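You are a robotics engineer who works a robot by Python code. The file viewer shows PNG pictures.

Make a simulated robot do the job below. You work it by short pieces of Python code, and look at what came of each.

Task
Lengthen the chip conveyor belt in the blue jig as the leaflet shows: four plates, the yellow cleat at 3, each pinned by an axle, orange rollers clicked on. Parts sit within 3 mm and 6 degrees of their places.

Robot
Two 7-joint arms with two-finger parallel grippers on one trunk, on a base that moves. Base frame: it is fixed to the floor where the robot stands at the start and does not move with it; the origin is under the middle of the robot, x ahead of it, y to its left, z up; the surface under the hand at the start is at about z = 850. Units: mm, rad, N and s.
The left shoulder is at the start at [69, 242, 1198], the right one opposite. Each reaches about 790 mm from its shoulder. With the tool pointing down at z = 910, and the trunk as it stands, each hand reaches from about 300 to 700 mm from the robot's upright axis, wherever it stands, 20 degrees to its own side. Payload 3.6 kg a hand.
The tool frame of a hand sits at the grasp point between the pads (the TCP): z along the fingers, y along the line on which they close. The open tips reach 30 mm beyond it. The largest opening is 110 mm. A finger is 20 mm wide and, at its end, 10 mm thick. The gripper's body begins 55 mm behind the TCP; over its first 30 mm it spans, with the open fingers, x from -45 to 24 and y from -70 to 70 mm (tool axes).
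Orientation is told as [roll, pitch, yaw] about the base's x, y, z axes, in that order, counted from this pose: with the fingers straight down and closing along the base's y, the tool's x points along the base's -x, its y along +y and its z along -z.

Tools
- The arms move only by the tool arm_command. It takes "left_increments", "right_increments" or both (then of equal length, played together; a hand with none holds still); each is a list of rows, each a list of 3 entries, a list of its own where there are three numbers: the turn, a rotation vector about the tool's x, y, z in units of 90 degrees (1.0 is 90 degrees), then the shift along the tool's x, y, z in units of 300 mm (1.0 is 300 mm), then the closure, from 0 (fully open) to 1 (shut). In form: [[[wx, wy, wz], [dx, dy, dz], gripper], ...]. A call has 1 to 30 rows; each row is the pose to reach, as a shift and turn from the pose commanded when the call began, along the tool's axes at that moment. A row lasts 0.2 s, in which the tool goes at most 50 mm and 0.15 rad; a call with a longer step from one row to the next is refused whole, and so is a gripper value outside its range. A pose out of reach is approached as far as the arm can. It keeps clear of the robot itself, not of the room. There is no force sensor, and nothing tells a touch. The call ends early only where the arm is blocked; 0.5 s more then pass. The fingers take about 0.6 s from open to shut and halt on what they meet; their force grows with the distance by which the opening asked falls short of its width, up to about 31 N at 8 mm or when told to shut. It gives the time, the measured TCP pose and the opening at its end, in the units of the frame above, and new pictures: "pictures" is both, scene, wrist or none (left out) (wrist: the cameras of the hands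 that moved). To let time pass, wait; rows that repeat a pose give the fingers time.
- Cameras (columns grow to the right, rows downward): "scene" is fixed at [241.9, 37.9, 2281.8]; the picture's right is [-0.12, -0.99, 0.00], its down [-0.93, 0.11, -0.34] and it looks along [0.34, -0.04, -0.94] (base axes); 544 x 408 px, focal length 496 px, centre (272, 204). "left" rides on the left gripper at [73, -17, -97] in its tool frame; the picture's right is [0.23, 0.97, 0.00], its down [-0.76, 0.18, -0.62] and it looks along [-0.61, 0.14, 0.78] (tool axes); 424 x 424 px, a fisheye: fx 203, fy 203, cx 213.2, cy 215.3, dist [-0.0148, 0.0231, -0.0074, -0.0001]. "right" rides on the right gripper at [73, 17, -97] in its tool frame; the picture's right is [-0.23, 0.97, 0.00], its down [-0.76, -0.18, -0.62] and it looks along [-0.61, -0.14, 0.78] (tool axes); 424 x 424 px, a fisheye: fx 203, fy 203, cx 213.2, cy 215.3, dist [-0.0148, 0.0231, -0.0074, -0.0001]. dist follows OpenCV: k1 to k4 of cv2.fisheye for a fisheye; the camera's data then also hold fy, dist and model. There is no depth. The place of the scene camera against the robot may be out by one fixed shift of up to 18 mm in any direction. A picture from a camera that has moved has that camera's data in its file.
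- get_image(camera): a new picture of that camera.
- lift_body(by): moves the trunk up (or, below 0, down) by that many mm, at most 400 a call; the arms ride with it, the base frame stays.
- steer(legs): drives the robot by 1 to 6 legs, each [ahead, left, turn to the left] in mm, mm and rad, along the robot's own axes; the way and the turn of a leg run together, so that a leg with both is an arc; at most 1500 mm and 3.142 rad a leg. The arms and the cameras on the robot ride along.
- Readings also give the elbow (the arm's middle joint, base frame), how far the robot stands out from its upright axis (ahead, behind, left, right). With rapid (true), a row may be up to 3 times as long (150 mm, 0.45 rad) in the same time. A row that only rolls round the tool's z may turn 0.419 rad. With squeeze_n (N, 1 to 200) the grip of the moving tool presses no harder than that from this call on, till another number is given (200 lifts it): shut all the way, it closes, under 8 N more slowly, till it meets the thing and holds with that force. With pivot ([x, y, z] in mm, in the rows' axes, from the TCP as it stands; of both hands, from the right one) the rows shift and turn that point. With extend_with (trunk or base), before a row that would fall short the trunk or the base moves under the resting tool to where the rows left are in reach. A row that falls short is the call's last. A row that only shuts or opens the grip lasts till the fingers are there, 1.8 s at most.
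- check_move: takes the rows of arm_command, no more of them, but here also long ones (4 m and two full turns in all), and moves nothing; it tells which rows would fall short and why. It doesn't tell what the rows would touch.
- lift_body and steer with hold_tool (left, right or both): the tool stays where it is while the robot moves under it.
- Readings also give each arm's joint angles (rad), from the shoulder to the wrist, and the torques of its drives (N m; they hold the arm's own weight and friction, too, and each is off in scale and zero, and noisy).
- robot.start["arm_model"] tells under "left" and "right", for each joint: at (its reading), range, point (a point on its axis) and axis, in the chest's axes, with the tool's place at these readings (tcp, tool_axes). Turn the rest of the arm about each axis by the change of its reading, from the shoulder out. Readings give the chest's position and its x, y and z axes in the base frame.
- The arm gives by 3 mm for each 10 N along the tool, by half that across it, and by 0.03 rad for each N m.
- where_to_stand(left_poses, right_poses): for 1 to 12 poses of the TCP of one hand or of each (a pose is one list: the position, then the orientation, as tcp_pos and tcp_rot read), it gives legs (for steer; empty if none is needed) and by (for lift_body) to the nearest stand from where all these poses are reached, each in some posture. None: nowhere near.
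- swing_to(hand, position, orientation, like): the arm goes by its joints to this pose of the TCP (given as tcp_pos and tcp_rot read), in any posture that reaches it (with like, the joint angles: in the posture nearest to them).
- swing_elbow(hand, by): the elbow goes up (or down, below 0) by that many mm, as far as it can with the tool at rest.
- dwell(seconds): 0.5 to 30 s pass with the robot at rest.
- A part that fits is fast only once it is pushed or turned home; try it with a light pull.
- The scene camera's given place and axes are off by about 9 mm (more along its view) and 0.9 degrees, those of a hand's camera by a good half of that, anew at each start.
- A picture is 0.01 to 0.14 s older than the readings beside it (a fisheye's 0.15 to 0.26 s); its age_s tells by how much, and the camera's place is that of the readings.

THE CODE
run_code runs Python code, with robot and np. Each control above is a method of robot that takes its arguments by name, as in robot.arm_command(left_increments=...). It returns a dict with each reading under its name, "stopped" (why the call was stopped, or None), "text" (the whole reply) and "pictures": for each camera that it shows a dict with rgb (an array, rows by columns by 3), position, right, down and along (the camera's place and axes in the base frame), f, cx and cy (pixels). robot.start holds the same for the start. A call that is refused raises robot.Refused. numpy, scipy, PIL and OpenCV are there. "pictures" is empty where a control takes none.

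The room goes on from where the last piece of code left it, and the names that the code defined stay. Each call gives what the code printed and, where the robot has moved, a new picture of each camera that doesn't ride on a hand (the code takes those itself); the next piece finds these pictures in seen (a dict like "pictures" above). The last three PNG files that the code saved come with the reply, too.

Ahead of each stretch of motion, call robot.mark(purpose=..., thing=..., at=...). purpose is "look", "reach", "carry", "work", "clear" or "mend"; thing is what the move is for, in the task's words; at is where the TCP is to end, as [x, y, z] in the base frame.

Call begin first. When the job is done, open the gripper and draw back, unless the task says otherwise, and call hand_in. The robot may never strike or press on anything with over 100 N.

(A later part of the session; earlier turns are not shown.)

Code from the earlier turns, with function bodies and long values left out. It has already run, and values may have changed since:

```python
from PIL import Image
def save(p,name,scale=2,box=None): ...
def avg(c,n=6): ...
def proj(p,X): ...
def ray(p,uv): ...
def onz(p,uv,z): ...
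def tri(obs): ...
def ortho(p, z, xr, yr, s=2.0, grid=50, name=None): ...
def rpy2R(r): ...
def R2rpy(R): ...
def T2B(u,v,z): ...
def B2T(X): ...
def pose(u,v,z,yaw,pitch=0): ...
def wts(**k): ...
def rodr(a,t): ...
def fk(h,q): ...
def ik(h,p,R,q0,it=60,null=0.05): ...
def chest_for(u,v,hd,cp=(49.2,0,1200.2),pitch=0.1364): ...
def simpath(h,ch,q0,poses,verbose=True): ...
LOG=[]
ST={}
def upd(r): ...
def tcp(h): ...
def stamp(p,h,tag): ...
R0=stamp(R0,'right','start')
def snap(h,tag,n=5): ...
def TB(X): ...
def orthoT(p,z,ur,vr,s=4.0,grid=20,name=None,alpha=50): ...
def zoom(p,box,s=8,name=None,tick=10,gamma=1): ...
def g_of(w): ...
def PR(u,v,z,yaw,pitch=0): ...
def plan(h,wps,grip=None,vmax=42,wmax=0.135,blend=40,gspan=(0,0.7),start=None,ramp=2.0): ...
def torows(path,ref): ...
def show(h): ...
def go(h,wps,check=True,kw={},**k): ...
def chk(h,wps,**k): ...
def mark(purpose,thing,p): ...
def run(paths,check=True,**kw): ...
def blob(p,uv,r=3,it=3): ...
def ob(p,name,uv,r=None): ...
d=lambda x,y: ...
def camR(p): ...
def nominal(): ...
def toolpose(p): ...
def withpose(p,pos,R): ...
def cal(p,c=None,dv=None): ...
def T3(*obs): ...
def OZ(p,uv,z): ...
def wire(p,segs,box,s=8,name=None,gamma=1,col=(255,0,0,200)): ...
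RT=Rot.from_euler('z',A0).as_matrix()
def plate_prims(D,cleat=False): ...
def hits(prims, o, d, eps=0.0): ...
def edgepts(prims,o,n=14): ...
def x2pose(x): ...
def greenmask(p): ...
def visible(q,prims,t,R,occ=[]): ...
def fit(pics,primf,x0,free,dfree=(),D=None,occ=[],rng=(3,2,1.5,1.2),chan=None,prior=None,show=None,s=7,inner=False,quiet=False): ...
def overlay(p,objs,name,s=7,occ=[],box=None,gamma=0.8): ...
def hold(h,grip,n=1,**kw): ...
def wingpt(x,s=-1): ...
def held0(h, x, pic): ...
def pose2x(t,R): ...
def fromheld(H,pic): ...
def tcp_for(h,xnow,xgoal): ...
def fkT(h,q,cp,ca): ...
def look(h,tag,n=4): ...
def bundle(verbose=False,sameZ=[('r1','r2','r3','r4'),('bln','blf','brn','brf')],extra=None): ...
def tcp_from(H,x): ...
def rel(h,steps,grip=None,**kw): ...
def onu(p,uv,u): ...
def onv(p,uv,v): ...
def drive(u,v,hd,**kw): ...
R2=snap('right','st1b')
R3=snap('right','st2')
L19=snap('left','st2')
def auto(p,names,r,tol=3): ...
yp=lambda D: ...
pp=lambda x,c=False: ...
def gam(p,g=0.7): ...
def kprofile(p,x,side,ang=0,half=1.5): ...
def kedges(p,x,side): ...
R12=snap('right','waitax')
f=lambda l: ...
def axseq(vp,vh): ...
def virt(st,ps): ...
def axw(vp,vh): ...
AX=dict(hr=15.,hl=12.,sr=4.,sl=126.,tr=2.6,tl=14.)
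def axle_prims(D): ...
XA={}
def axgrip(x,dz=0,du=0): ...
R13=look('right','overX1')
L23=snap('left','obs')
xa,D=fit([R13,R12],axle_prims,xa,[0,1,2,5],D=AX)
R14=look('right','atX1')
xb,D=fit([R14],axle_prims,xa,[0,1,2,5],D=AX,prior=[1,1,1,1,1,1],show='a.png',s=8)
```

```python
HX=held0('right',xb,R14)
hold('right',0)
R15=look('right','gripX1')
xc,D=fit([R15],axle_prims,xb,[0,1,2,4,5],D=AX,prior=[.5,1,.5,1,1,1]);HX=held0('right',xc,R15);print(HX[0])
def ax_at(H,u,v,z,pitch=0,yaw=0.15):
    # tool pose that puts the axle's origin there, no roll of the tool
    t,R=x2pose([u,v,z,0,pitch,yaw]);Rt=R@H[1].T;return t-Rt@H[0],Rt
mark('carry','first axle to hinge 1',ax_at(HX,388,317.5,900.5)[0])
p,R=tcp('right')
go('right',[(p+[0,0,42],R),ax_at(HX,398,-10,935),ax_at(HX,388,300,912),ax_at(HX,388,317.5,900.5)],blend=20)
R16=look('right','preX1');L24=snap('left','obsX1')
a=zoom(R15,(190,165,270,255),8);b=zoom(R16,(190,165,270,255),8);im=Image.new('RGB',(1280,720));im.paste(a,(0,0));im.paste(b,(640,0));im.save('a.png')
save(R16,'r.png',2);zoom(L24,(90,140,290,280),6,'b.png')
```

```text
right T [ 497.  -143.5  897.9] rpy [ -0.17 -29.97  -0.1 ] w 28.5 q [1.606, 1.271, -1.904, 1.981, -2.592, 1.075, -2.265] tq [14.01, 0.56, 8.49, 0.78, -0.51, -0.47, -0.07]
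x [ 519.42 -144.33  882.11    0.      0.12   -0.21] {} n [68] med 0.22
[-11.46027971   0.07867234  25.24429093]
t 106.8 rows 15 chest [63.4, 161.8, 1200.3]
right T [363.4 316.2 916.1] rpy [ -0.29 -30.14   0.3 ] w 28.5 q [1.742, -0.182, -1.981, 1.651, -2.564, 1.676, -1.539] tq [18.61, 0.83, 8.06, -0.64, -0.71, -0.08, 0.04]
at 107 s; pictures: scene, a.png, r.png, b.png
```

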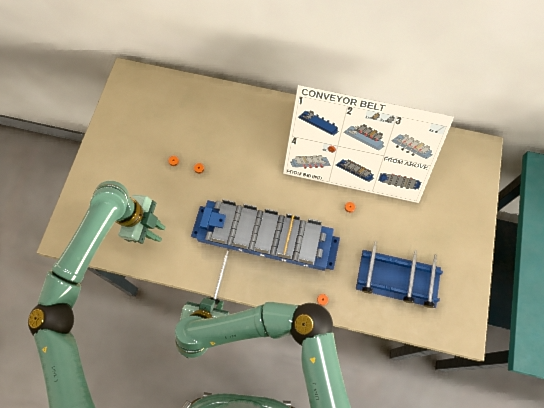

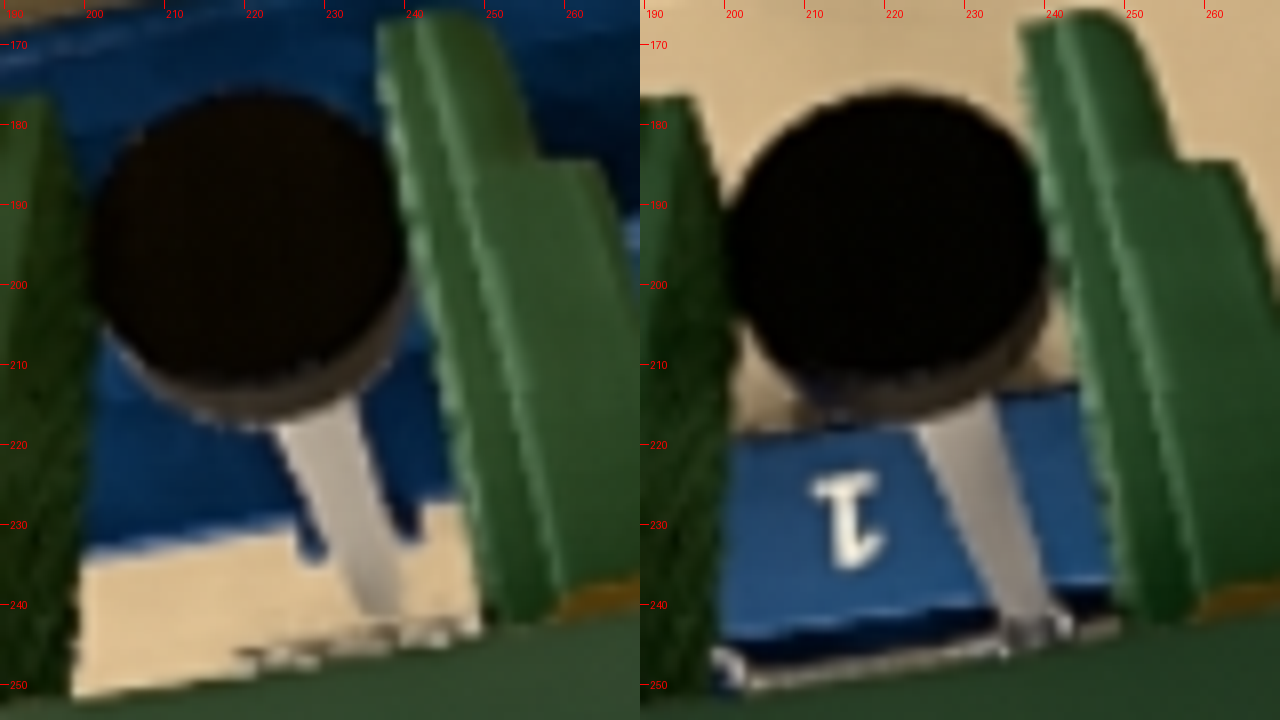

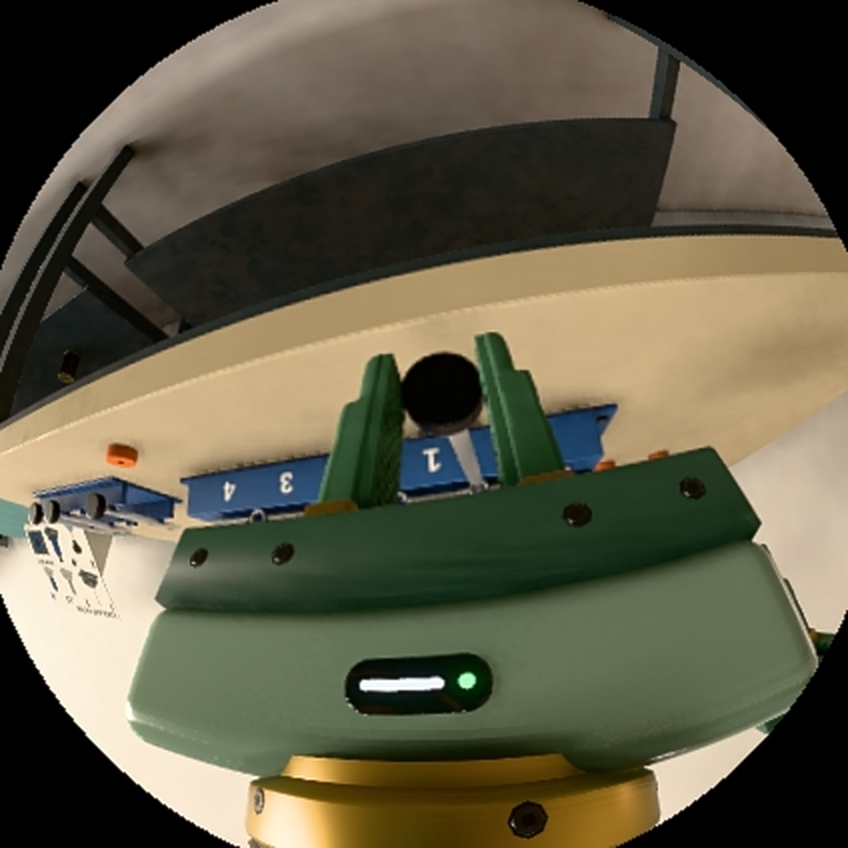

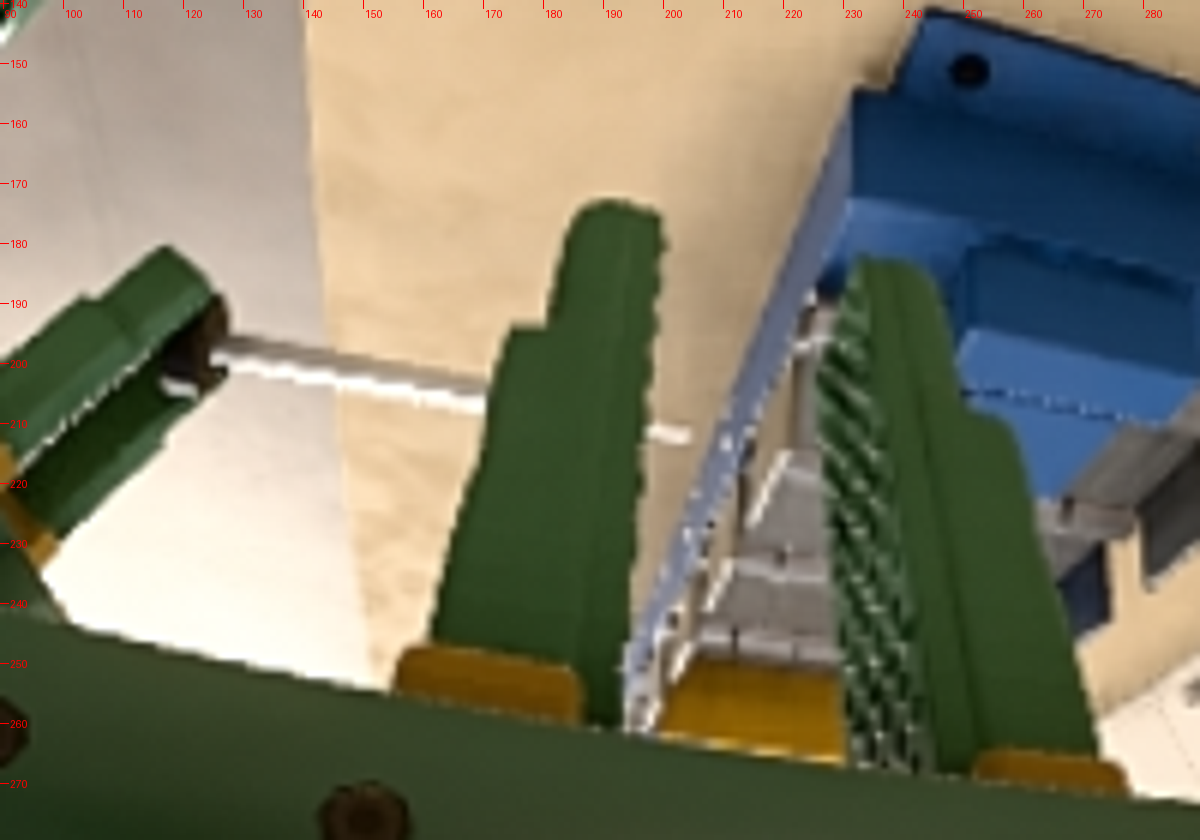

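```python
xn=fromheld(HX,R16);print(xn)
xm,_=fit([R16],axle_prims,xn,[0,1,2,4,5],D=AX,prior=[.3,.3,.3,.5,.5,.5])
xl,_=fit([L24],axle_prims,xn,[2,4],D=AX,prior=[.5,.5,2,.5,1,.5])
def circ(c,r,n=40):
    a=np.linspace(0,2*np.pi,n);return TB(np.stack([a*0+c[0],c[1]+r*np.cos(a),c[2]+r*np.sin(a)],1))
HV=[317.5,254.3,191,127]
def axline(x):
    t,R=x2pose(x);return [t,t+R@[139,0,0]]
def tipT(x):
    t,R=x2pose(x);return B2T(t+R@[139,0,0])
print(tipT(xn),tipT(xm),tipT(xl))
segs=[circ([543.3,v,900.5],r) for v in HV for r in (7.85,5.4)]+[TB([[543,39,892.6],[543,415,892.6]]),circ(tipT(xn),2.8)]
a=wire(R16,segs,(190,222,260,256),18,gamma=.8);b=zoom(R16,(190,222,260,256),18,gamma=.8);im=Image.new('RGB',(1260,1224));im.paste(a,(0,0));im.paste(b,(0,612));im.save('a.png')
wire(L24,segs+[axline(xn)],(185,185,235,245),16,'b.png',gamma=.8)
wire(R16,segs,(110,238,180,270),14,'c.png',gamma=.8);
```

```text
[386.82374517 315.60881259 900.11500181  -0.07666375   0.05378088   0.23924363]
x [386.83 315.55 900.49  -0.08   0.23   0.25] {} n [49] med 0.2
x [386.82 315.61 899.66  -0.08  -0.28   0.24] {} n [65] med 0.44
[525.82247216 316.18921753 899.98452899] [525.82671505 316.16203149 899.92700723] [525.8208892  316.18921092 900.33128682]
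at 107 s; pictures: a.png, b.png, c.png
```

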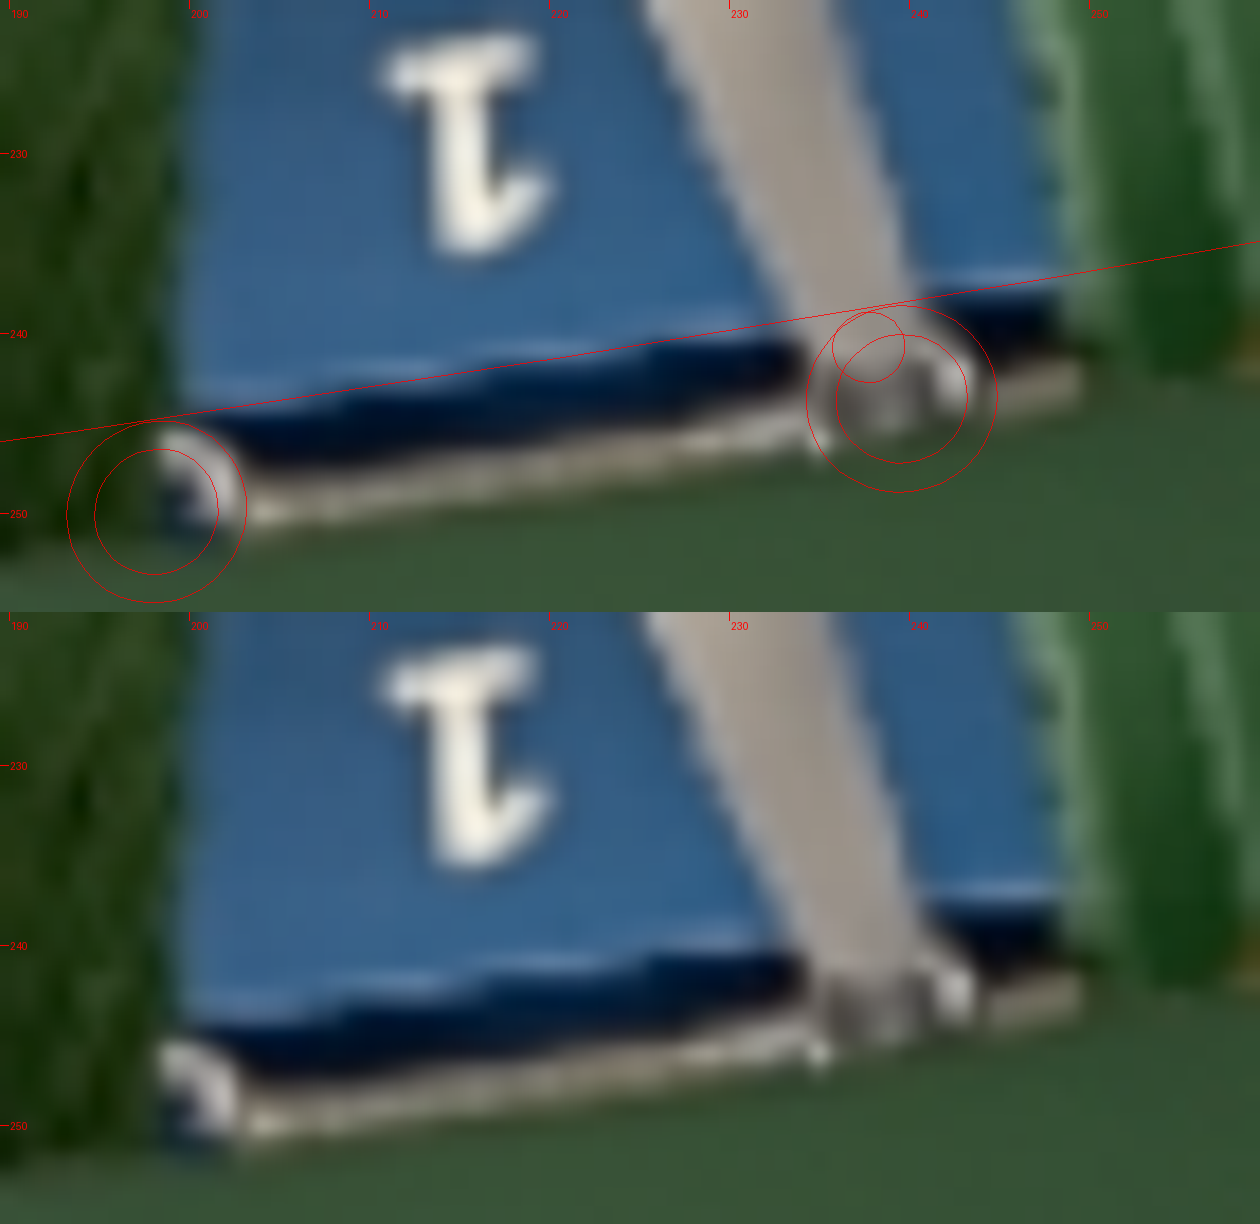

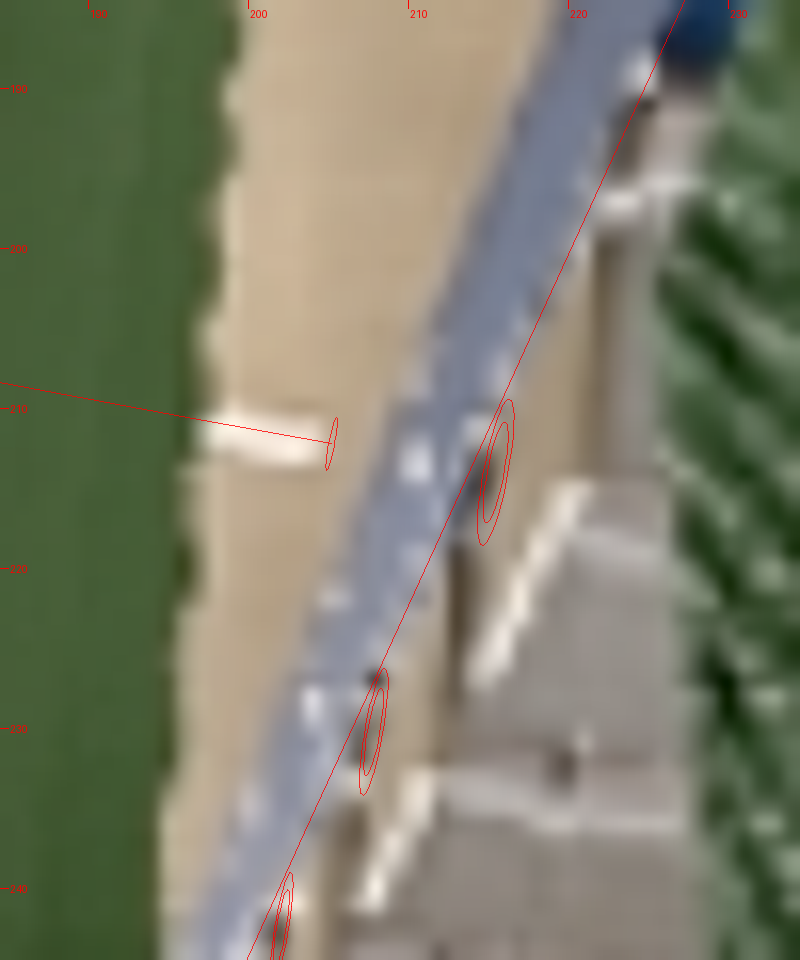

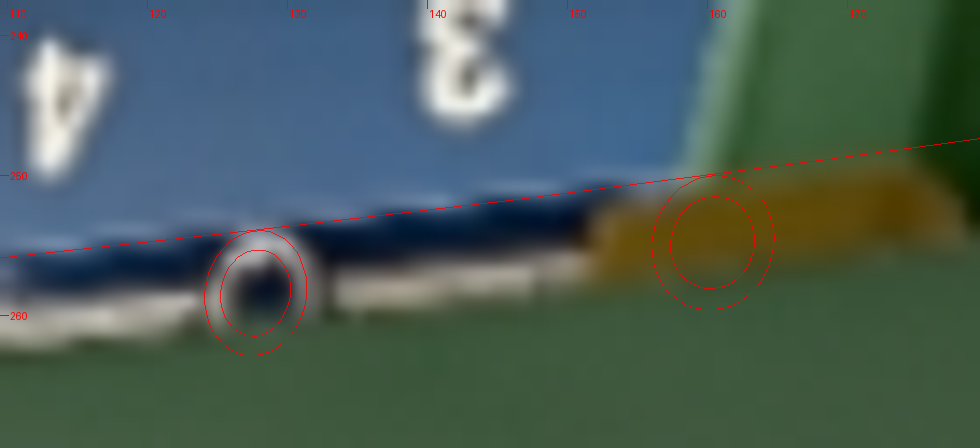

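```python
def gravfree(h,t0):
    x,R,pts,axs=fk(h,ST[h+'_joint angles']);C=np.array(ST['chest axes']).T
    J=np.vstack([np.cross(axs,x-pts).T/1000,axs.T]);dt=np.array(ST[h+'_joint torques'])-t0
    w=np.array([1,1,1,1,3,3,3.]);F=np.linalg.lstsq(J[:3].T*w[:,None],dt*w,rcond=None)[0]
    return np.round(RT.T@C@F,1)
def shift(h,dT,vmax=10,grip=None,ramp=1.5,**k):
    p,R=tcp(h);t0=np.array(ST[h+'_joint torques'])
    wps=[(p+RT@np.array(d,float),R) for d in (dT if np.ndim(dT)==2 else [dT])]
    r=go(h,wps,vmax=vmax,grip=grip,ramp=ramp,blend=2,**k)
    print('lag',np.round(RT.T@(wps[-1][0]-tcp(h)[0]),1),'F',gravfree(h,t0));return r
mark('work','first axle, pushed through hinge 1',T2B(520,316.6,916.4))
shift('right',[[12,0.3,0.3],[45,0.4,0.3]],vmax=9)
R17=look('right','inX1');L25=snap('left','obsX1b')
a=zoom(R17,(190,165,270,255),7);b=zoom(L25,(120,165,240,255),7);im=Image.new('RGB',(1400,630));im.paste(a,(0,0));im.paste(b,(560,0));im.save('a.png')
```

```text
t 109.0 rows 7 chest [63.3, 161.9, 1200.3]
right T [408.3 317.7 916.4] rpy [ -0.23 -30.37   0.3 ] w 28.5 q [1.733, -0.152, -1.981, 1.532, -2.527, 1.592, -1.632] tq [19.76, -0.13, 7.88, -0.98, -0.68, 0.01, 0.02]
lag [ 0.3 -1.4  0.1] F [-0.4  0.6  0.4]
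at 109 s; pictures: scene, a.png
```

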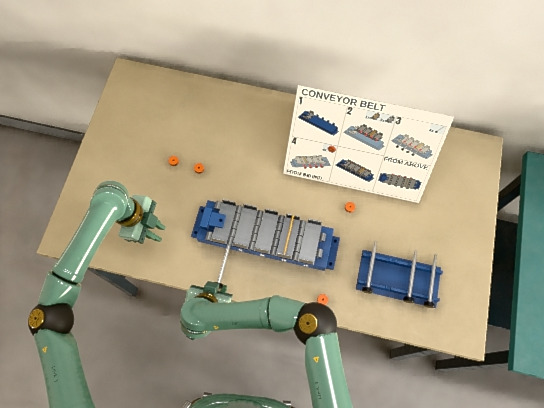

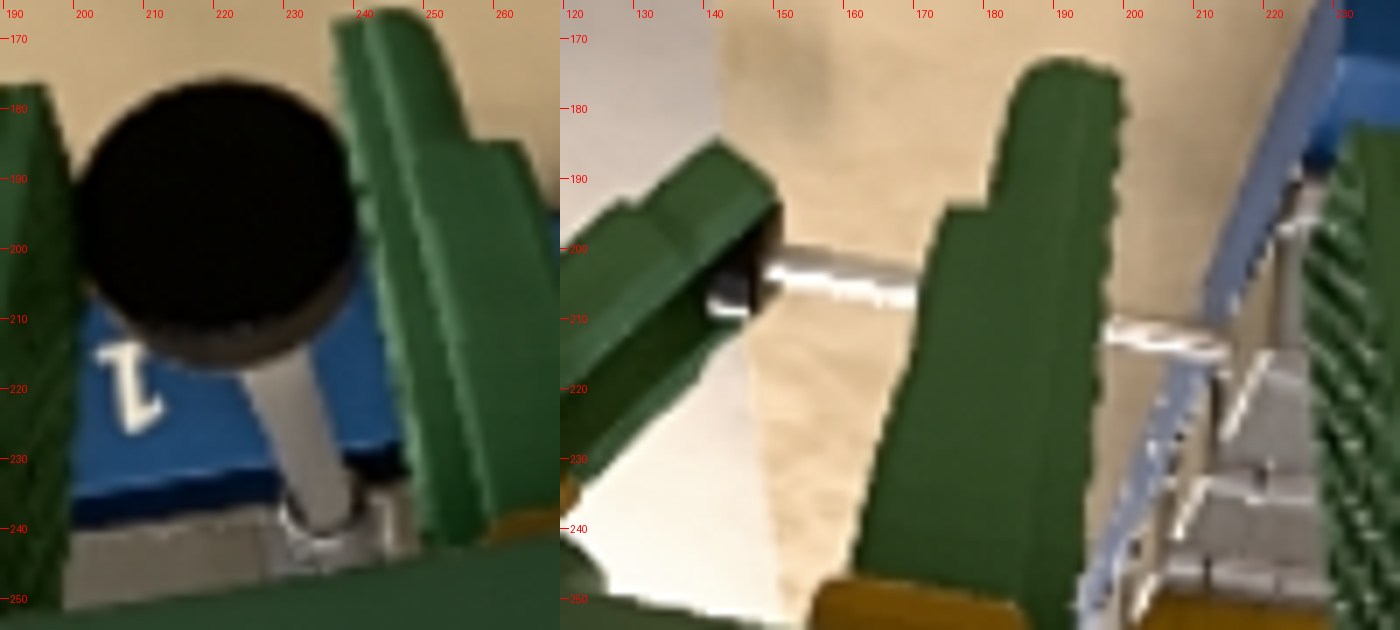

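```python
T0=np.array(ST['right_joint torques'])
shift('right',[50,-0.3,0],vmax=10)
if np.abs(gravfree('right',T0)).max()<12:
    shift('right',[56,0,0],vmax=10)
R18=look('right','inX1b');L26=snap('left','obsX1c')
print(fromheld(HX,R18))
a=zoom(R18,(170,140,290,255),5);b=zoom(L26,(170,150,330,265),5);im=Image.new('RGB',(1400,575));im.paste(a,(0,0));im.paste(b,(600,0));im.save('a.png')
```

```text
t 111.1 rows 7 chest [62.9, 163.1, 1200.0]
right T [458.4 316.8 916.5] rpy [ -0.17 -30.37   0.36] w 28.5 q [1.709, -0.131, -1.958, 1.377, -2.491, 1.518, -1.766] tq [21.61, -0.48, 7.97, -1.74, -0.69, -0.39, -0.12]
lag [-0.1  0.7 -0.1] F [0.1 1.  1.9]
t 112.7 rows 7 chest [62.5, 163.3, 1200.1]
right T [514.5 317.4 916.2] rpy [ -0.17 -30.31   0.36] w 28.5 q [1.676, -0.145, -1.943, 1.145, -2.416, 1.414, -1.929] tq [21.86, 0.64, 5.66, -2.14, -0.72, -0.19, 0.07]
lag [-0.2 -0.6  0.3] F [ 1.6 -1.9 -1.6]
[536.47154057 316.79530858 900.80897998   0.00654628  -0.20749545   0.28177978]
at 113 s; pictures: scene, a.png
```

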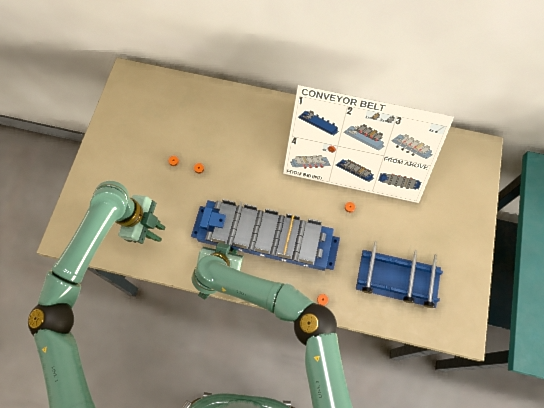

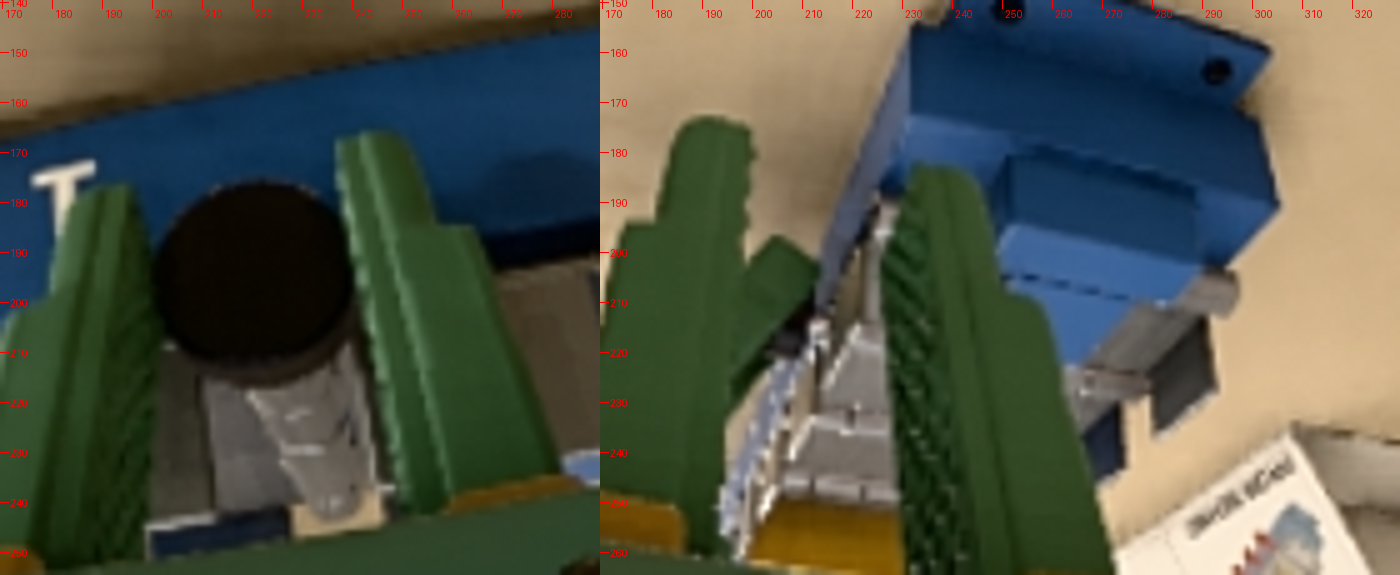

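```python
T1=np.array(ST['right_joint torques'])
shift('right',[8.5,0,0],vmax=3.5)
R19=look('right','homeX1');L27=snap('left','obsX1d')
print(fromheld(HX,R19),gravfree('right',T1))
a=zoom(R19,(170,140,290,255),5);b=zoom(L27,(170,150,330,265),5);im=Image.new('RGB',(1400,575));im.paste(a,(0,0));im.paste(b,(600,0));im.save('a.png')
```

```text
t 114.2 rows 4 chest [61.8, 163.2, 1198.9]
right T [518.2 316.8 917.8] rpy [ -0.17 -30.31   0.25] w 28.5 q [1.669, -0.152, -1.941, 1.108, -2.402, 1.403, -1.953] tq [24.09, 2.03, 5.96, -5.41, -1.64, -0.84, -0.04]
lag [ 4.9  0.6 -1.6] F [7.4 2.9 0. ]
[541.75476884 316.69309978 901.29966507  -0.01778101  -0.05177384   0.32276892] [7.3 2.5 1.2]
at 115 s; pictures: scene, a.png
```

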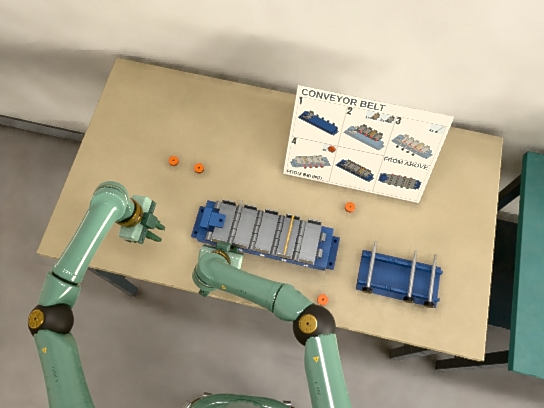

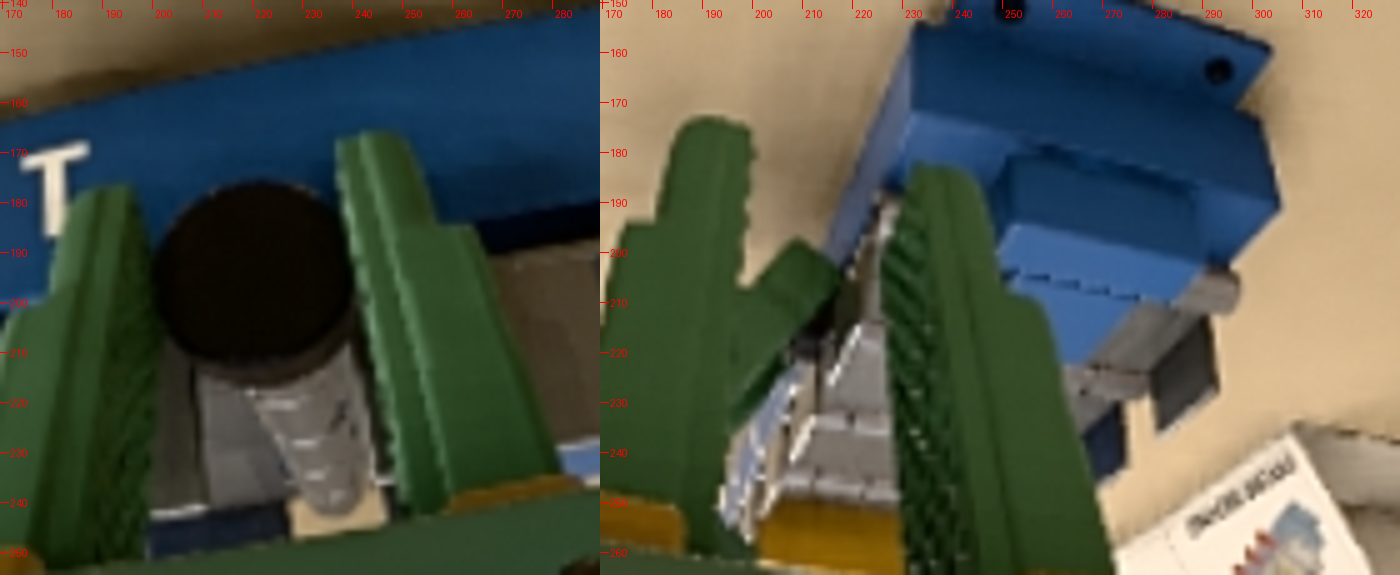

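```python
def relT(h,steps,grip=None,**kw):
    p,R=tcp(h);return rel(h,[R.T@RT@np.array(s,float) for s in steps],grip,**kw)
relT('right',[(2.5,0,0),(5,0,0)])
R20=look('right','homeX1b');print(fromheld(HX,R20),gravfree('right',T1))
relT('right',[(-4,0,0),(-8,0,0),(-11.5,0,0)])
R21=look('right','pullX1');print(fromheld(HX,R21),gravfree('right',T1))
im=Image.new('RGB',(1500,575))
for i,p in enumerate((R19,R20,R21)): im.paste(zoom(p,(170,140,270,255),5),(500*i,0))
im.save('a.png')
```

```text
right T [518.3 316.9 918. ] rpy [ -0.4  -29.85   0.48] w 28.5 q [1.667, -0.157, -1.939, 1.093, -2.389, 1.401, -1.97] tq [28.74, 4.57, 6.1, -9.5, -3.46, -2.28, -0.03]
[541.86436187 316.65126767 902.215786    -0.13499108   0.31650535   0.25059714] [19.8  6.8  2.3]
right T [516.1 317.5 916.5] rpy [ -0.17 -30.6    0.36] w 28.5 q [1.676, -0.15, -1.948, 1.131, -2.41, 1.407, -1.932] tq [20.41, -1.1, 6.47, -1.15, -0.18, -0.01, 0.07]
[539.26844219 317.26779532 901.72990545  -0.00113385  -0.44041758   0.18612179] [-4.8  1.7  0.1]
at 117 s; pictures: scene, a.png
```

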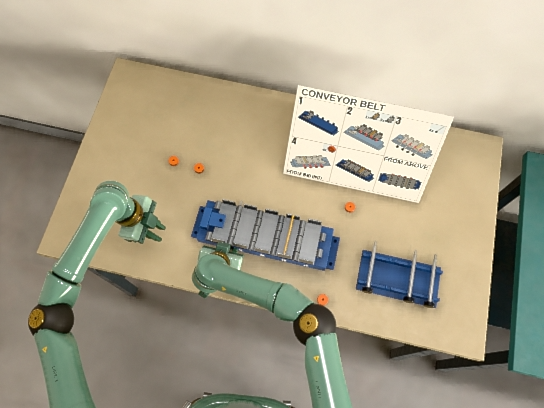

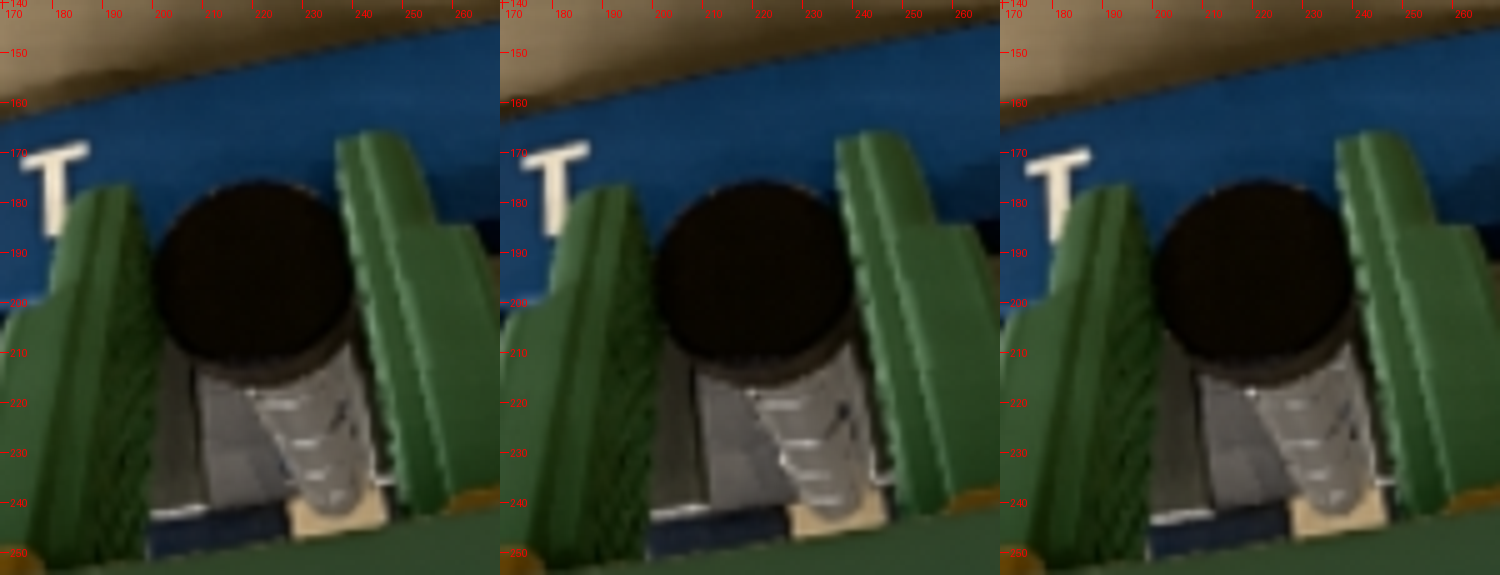

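```python
relT('right',[(2,0,0),(3.6,0,0)])
mark('clear','first axle',T2B(495,317,950))
hold('right',44)
xa=XA[-86].copy();xa[2]=882.2;xa[0]=519.0
mark('reach','second axle',axgrip(xa)[0])
p,R=tcp('right')
go('right',[(p+RT@np.array([-32,0,26]),R),axgrip(xa,45,-22),axgrip(xa,14,-5)],blend=18)
R22=look('right','overX2');L28=snap('left','obsX1e')
xb,_=fit([R22],axle_prims,xa,[0,1,2,5],D=AX,rng=(5,4,3,2,1.5,1.2),prior=[1,2,1,1,1,1],show='a.png',s=6)
zoom(L28,(170,150,330,265),5,'b.png')
```

```text
right T [519.9 316.1 918.5] rpy [ -0.23 -30.54   0.19] w 28.5 q [1.672, -0.154, -1.946, 1.114, -2.405, 1.403, -1.943] tq [21.67, -0.57, 6.7, -2.15, -0.57, -0.55, -0.09]
right T [519.3 316.2 917.6] rpy [ -0.23 -30.54   0.19] w 43.6 q [1.672, -0.155, -1.946, 1.112, -2.405, 1.403, -1.943] tq [22.2, -0.08, 6.96, -2.05, -0.5, -0.22, -0.06]
t 122.0 rows 14 chest [63.8, 162.3, 1196.7]
right T [493.1 -86.4 912.1] rpy [  0.11 -29.68   0.42] w 43.6 q [1.885, 1.103, -2.194, 2.049, -2.595, 1.11, -2.051] tq [16.19, -0.99, 7.65, 0.66, -0.52, -0.12, 0.04]
x [519.2  -87.38 882.4    0.     0.     0.55] {} n [83] med 0.28
at 122 s; pictures: scene, a.png, b.png
```

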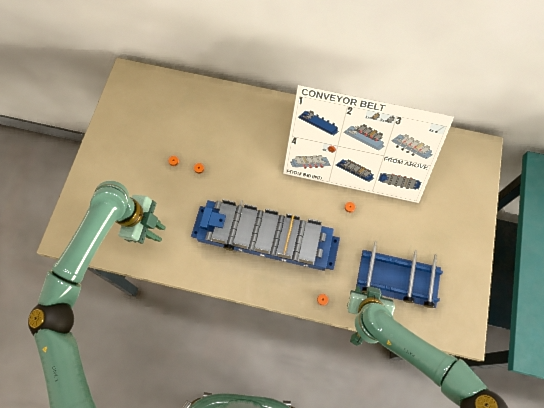

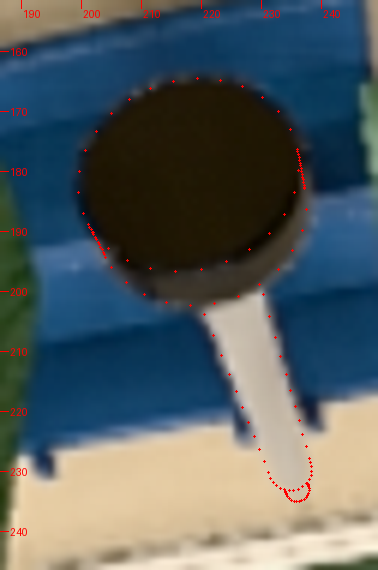

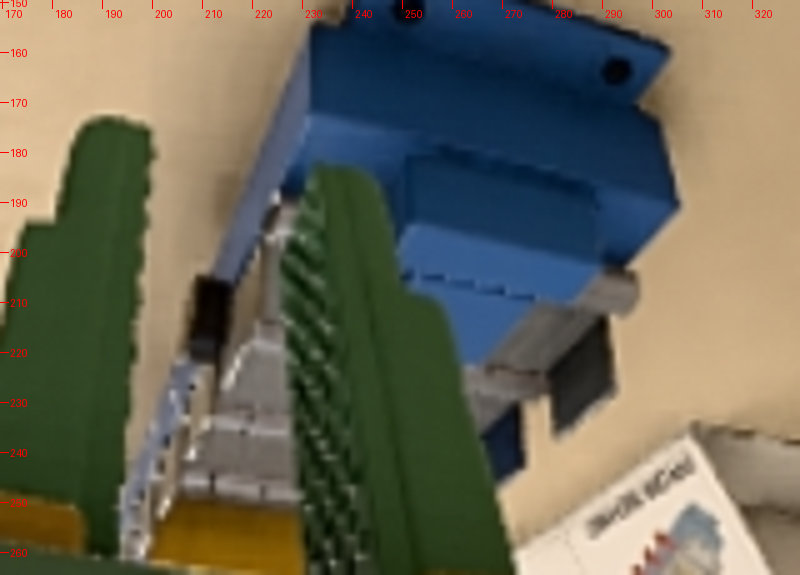

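```python
def fetch_axle(xb,hv,n):
    global HX
    go('right',[axgrip(xb,-0.5)],vmax=10)
    hold('right',0)
    Ra=look('right','gripX%d'%n)
    x=fromheld(HX,Ra)
    xc,D=fit([Ra],axle_prims,[xb[0],x[1],xb[2],0,0,x[5]],[0,1,2,4,5],D=AX,prior=[.7,1,.7,1,.5,1],rng=(4,3,2,1.5,1.2));H=held0('right',xc,Ra);print(H[0])
    if ST['right_grip_width']<26 or np.linalg.norm(H[0]-[-11.4,0,25.3])>3.5: raise RuntimeError('odd grip')
    mark('carry','axle to hinge %d'%n,ax_at(H,390,hv,900.5)[0])
    p,R=tcp('right')
    go('right',[(p+[0,0,42],R),ax_at(H,398,-10,935),ax_at(H,390,hv-18,912),ax_at(H,390,hv,900.5)],blend=20)
    return H
def precheck(H,hv,n):
    Rb=look('right','preX%d'%n);Lb=snap('left','obsX%d'%n)
    xn=fromheld(H,Rb);xm,_=fit([Rb],axle_prims,xn,[0,1,2,4,5],D=AX,prior=[.3,.3,.3,.5,.5,.5])
    print(xn,tipT(xn),tipT(xm))
    segs=[circ([543.3,hv,900.5],r) for r in (7.85,5.4)]+[TB([[543,39,892.6],[543,415,892.6]]),circ(tipT(xm),2.8)]
    a=wire(Rb,segs,(218,226,258,254),16,gamma=.8);b=zoom(Rb,(218,226,258,254),16,gamma=.8)
    c=proj(cal(Lb),TB([535,hv,900.5]));bx=(int(c[0])-20,int(c[1])-14,int(c[0])+20,int(c[1])+14)
    im=Image.new('RGB',(1280,896));im.paste(a,(0,0));im.paste(b,(640,0));im.paste(wire(Lb,segs+[axline(xm)],bx,16,gamma=.8),(0,448));im.paste(zoom(Lb,bx,16,gamma=.8),(640,448));im.save('a.png')
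    return Rb,xm
H2=fetch_axle(xb,253.3,2)
Rb,xm=precheck(H2,253.3,2)
```

```text
t 123.3 rows 3 chest [63.8, 162.3, 1196.7]
right T [495.6 -88.6 897.2] rpy [  0.23 -30.02   0.36] w 43.6 q [1.841, 1.094, -2.192, 2.023, -2.628, 1.075, -2.018] tq [15.02, -1.36, 7.8, -0.02, -0.49, -0.27, 0.0]
right T [495.5 -87.9 898.3] rpy [ -0.23 -30.37   0.76] w 28.6 q [1.843, 1.089, -2.194, 2.025, -2.635, 1.08, -2.018] tq [15.93, -0.58, 7.52, -1.67, -0.59, 0.22, -0.07]
x [519.1  -87.9  882.39   0.     0.05   1.07] {} n [58] med 0.26
[-12.26127543   0.04482386  26.15340162]
t 127.5 rows 13 chest [62.6, 163.1, 1200.1]
right T [366.1 253.5 919.4] rpy [ -0.06 -30.02  -0.38] w 28.6 q [1.778, 0.0, -2.007, 1.89, -2.627, 1.691, -1.473] tq [18.49, 0.45, 7.78, -0.31, -0.67, -0.01, -0.02]
x [390.35 252.92 902.57   0.18   0.64  -0.28] {} n [50] med 0.19
[390.33276077 252.89269014 902.50027261   0.17844509   0.16506701  -0.04721335] [529.33213673 252.77815068 902.09981932] [529.33972877 252.24129194 901.01189505]
at 128 s; pictures: scene, a.png
```

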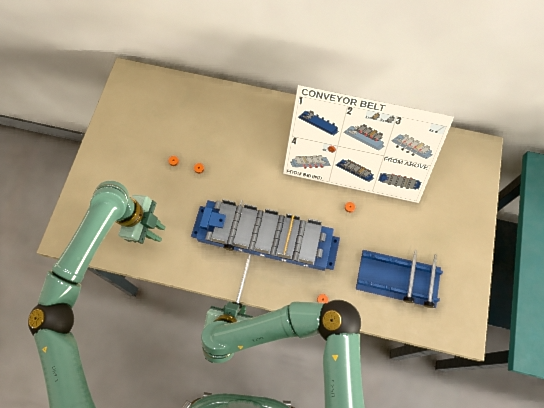

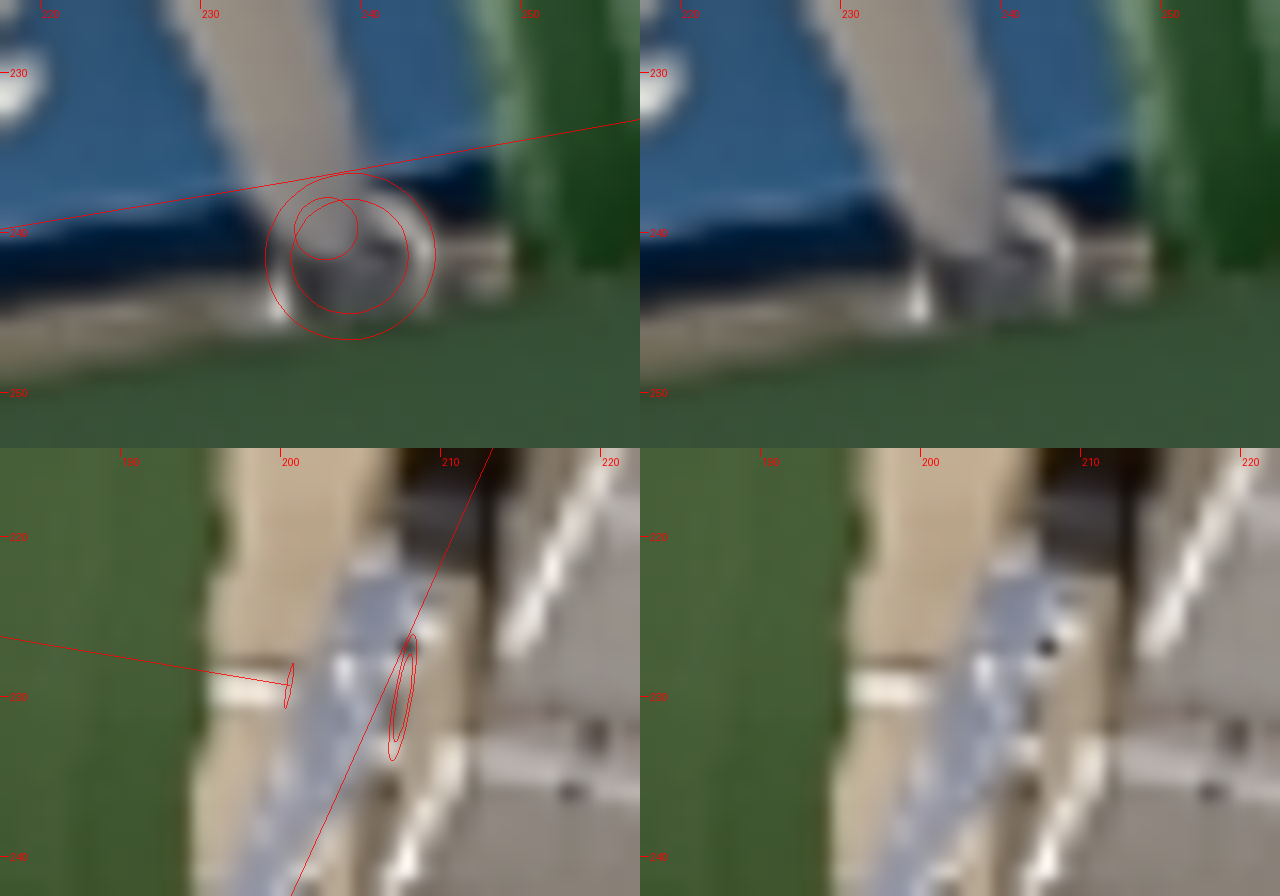

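```python
def insert(xm,H,hv,hz,n,pitch=0.05,yaw=0.2):
    mark('work','axle pushed through hinge %d'%n,ax_at(H,542,hv,hz)[0])
    T0=np.array(ST['right_joint torques'])
    g=lambda u:tcp_for('right',xm,[u,hv+(u-404)*np.tan(np.radians(yaw))-0.5,hz,xm[3],pitch,yaw])
    wps=[g(399),g(455)]
    go('right',wps,vmax=9,blend=2,ramp=1.5);F=gravfree('right',T0);print('F',F,'lag',np.round(RT.T@(wps[-1][0]-tcp('right')[0]),1))
    if np.abs(F).max()>10: raise RuntimeError('load')
    shift('right',[80,0.25,0],vmax=10)
    F=gravfree('right',T0);print('F',F)
    if np.abs(F).max()>10: raise RuntimeError('load')
    p,R=tcp('right');u=B2T(p+R@H[0])[0];print('head at',u)
    shift('right',[545-u,0,0],vmax=3.5)
    p,R=tcp('right');print('head at',B2T(p+R@H[0]))
insert(xm,H2,253.3,900.8,2)
R23=look('right','homeX2');L29=snap('left','obsX2d')
a=zoom(R23,(170,140,290,255),5);b=zoom(L29,(170,150,330,265),5);im=Image.new('RGB',(1400,575));im.paste(a,(0,0));im.paste(b,(600,0));im.save('a.png')
```

```text
t 130.4 rows 9 chest [62.8, 163.1, 1200.0]
right T [431.1 253.4 916.7] rpy [  0.17 -30.65   0.02] w 28.6 q [1.768, 0.056, -2.009, 1.724, -2.574, 1.552, -1.609] tq [20.84, 0.02, 7.91, -0.83, -0.58, 0.11, 0.02]
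F [-0.3  0.3  1.5] lag [-0.4 -0.3  0.7]
t 132.7 rows 10 chest [62.5, 163.4, 1200.1]
right T [510.8 254.  916.3] rpy [  0.17 -30.6   -0.04] w 28.6 q [1.733, 0.061, -1.986, 1.44, -2.464, 1.4, -1.813] tq [22.0, 1.81, 6.16, -1.53, -0.6, 0.2, 0.02]
lag [ 0.3 -0.4  0.4] F [ 2.  -2.3 -0.2]
F [ 1.5 -2.   1.4]
head at 534.6732893633093
t 133.9 rows 5 chest [62.2, 163.1, 1198.8]
right T [518.  253.3 918.2] rpy [  0.23 -30.54   0.07] w 28.6 q [1.728, 0.056, -1.983, 1.4, -2.449, 1.384, -1.841] tq [23.14, 1.46, 6.72, -4.26, -1.17, -0.42, -0.13]
lag [ 3.2  0.7 -1.9] F [ 5.4  3.2 -1.2]
head at [541.82842043 253.52123728 901.90495347]
at 134 s; pictures: scene, a.png
```

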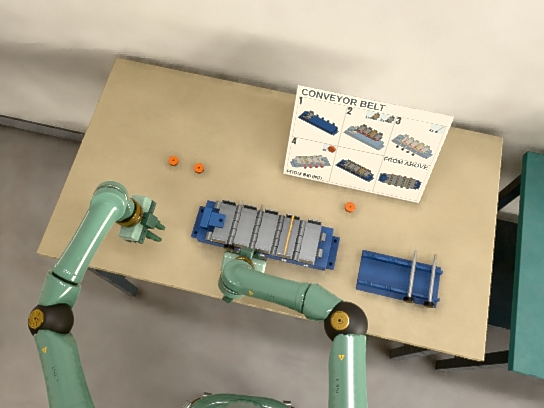

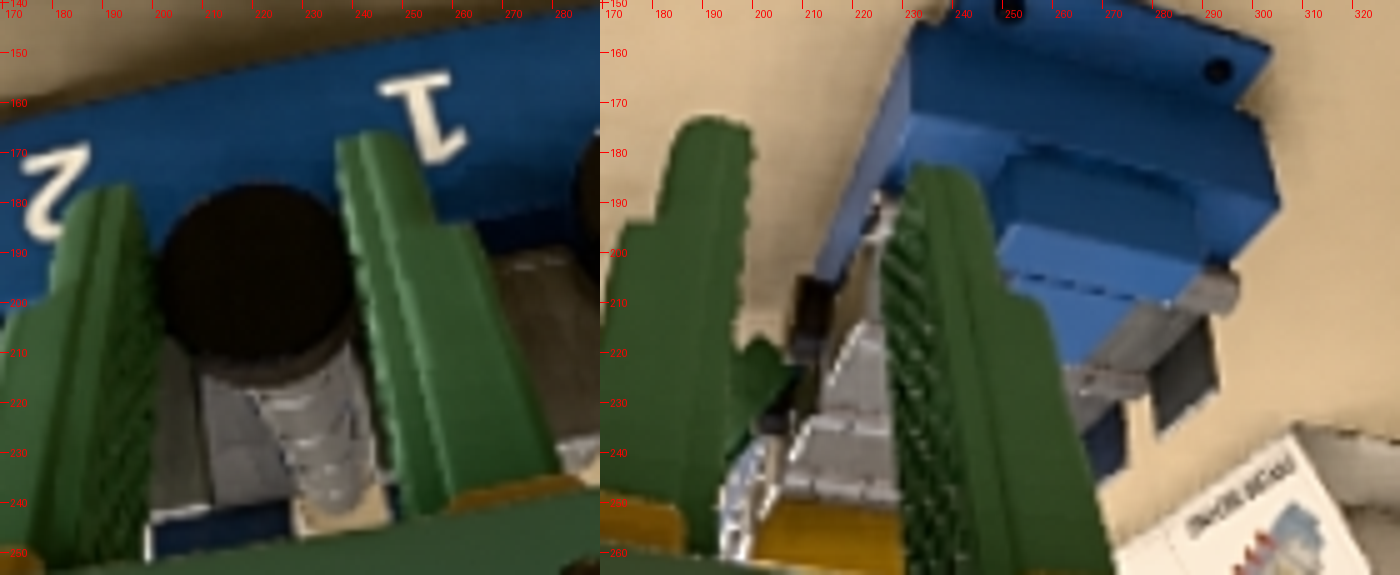

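```python
def next_axle(key,n):
    mark('clear','axle',tcp('right')[0]+RT@np.array([-32,0,26]))
    relT('right',[(-2,0,0)]);hold('right',44)
    xa=XA[key].copy();xa[2]=882.2;xa[0]+=0.3
    mark('reach','axle for hinge %d'%n,axgrip(xa)[0])
    p,R=tcp('right')
    go('right',[(p+RT@np.array([-32,0,26]),R),axgrip(xa,45,-22),axgrip(xa,14,-5)],blend=18)
    Ra=look('right','overX%d'%n)
    xb,_=fit([Ra],axle_prims,xa,[0,1,2,5],D=AX,rng=(5,4,3,2,1.5,1.2),prior=[1,2,1,1,1,1],show='a.png',s=5)
    return xb
xb=next_axle(-202,3)
```

```text
right T [517.9 253.4 918.2] rpy [  0.11 -30.54   0.07] w 28.6 q [1.728, 0.054, -1.983, 1.4, -2.449, 1.386, -1.84] tq [23.19, 0.03, 6.89, -2.22, -0.94, -0.43, -0.02]
right T [519.4 253.  916.8] rpy [  0.11 -30.54   0.07] w 44.0 q [1.726, 0.054, -1.984, 1.396, -2.449, 1.384, -1.84] tq [23.11, -0.2, 7.64, -1.42, -0.56, -0.06, 0.01]
t 138.8 rows 15 chest [62.9, 161.6, 1195.5]
right T [ 492.3 -202.9  913.1] rpy [ -0.   -30.31   0.3 ] w 44.0 q [1.976, 1.396, -2.257, 1.953, -2.409, 0.932, -2.417] tq [11.79, -2.89, 8.29, 0.13, -0.39, -0.34, 0.0]
x [ 519.02 -203.85  881.3     0.      0.      0.39] {} n [110] med 0.17
at 139 s; pictures: scene, a.png
```

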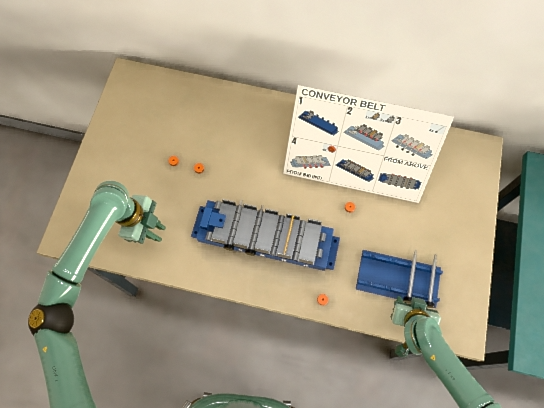

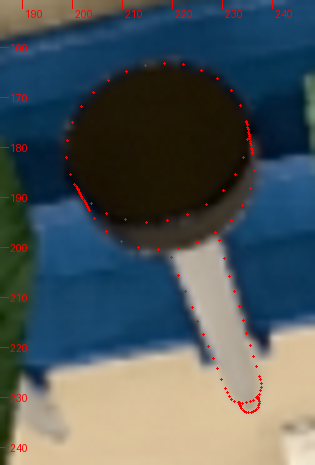

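```python
def sync(p):
    q=cal(p);h=p['hand'];ST[h+'_tcp_pos']=q['tp'].tolist();ST[h+'_tcp_rot']=R2rpy(q['tR']).tolist()
def look(h,tag,n=4):
    upd(robot.dwell(seconds=0.5));p=snap(h,tag,n);sync(p);return p
sync(LOG[-1])
H3=fetch_axle(xb,189.8,3)
Rb,xm=precheck(H3,189.8,3)
```

```text
t 140.4 rows 4 chest [63.0, 161.5, 1195.5]
right T [ 495.  -204.7  898.3] rpy [ -0.   -30.31   0.3 ] w 44.0 q [1.927, 1.368, -2.26, 1.915, -2.423, 0.876, -2.37] tq [12.15, -2.68, 8.07, 0.41, -0.38, -0.35, 0.04]
right T [ 495.  -204.6  898.6] rpy [  0.11 -30.14   0.42] w 28.9 q [1.929, 1.37, -2.258, 1.915, -2.419, 0.876, -2.374] tq [10.63, -1.66, 6.86, -0.45, -0.14, -0.13, -0.05]
x [ 519.06 -204.11  882.3     0.      0.25    1.06] {} n [74] med 0.21
[-12.29395225   0.10033383  25.84192092]
t 145.3 rows 14 chest [63.5, 162.6, 1200.0]
right T [364.7 190.4 916.2] rpy [ -0.   -29.97  -0.5 ] w 28.9 q [1.794, 0.178, -2.058, 2.091, -2.714, 1.698, -1.435] tq [18.96, 0.71, 7.61, 0.98, -0.62, 0.12, -0.07]
x [388.81 190.24 900.37  -0.12   0.16   0.09] {} n [46] med 0.24
[388.79936579 190.23198396 900.28318598  -0.11554293   0.38437991   0.04252309] [527.79619956 190.33514297 899.35068438] [527.81363199 190.46456667 899.98910914]
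at 146 s; pictures: scene, a.png
```

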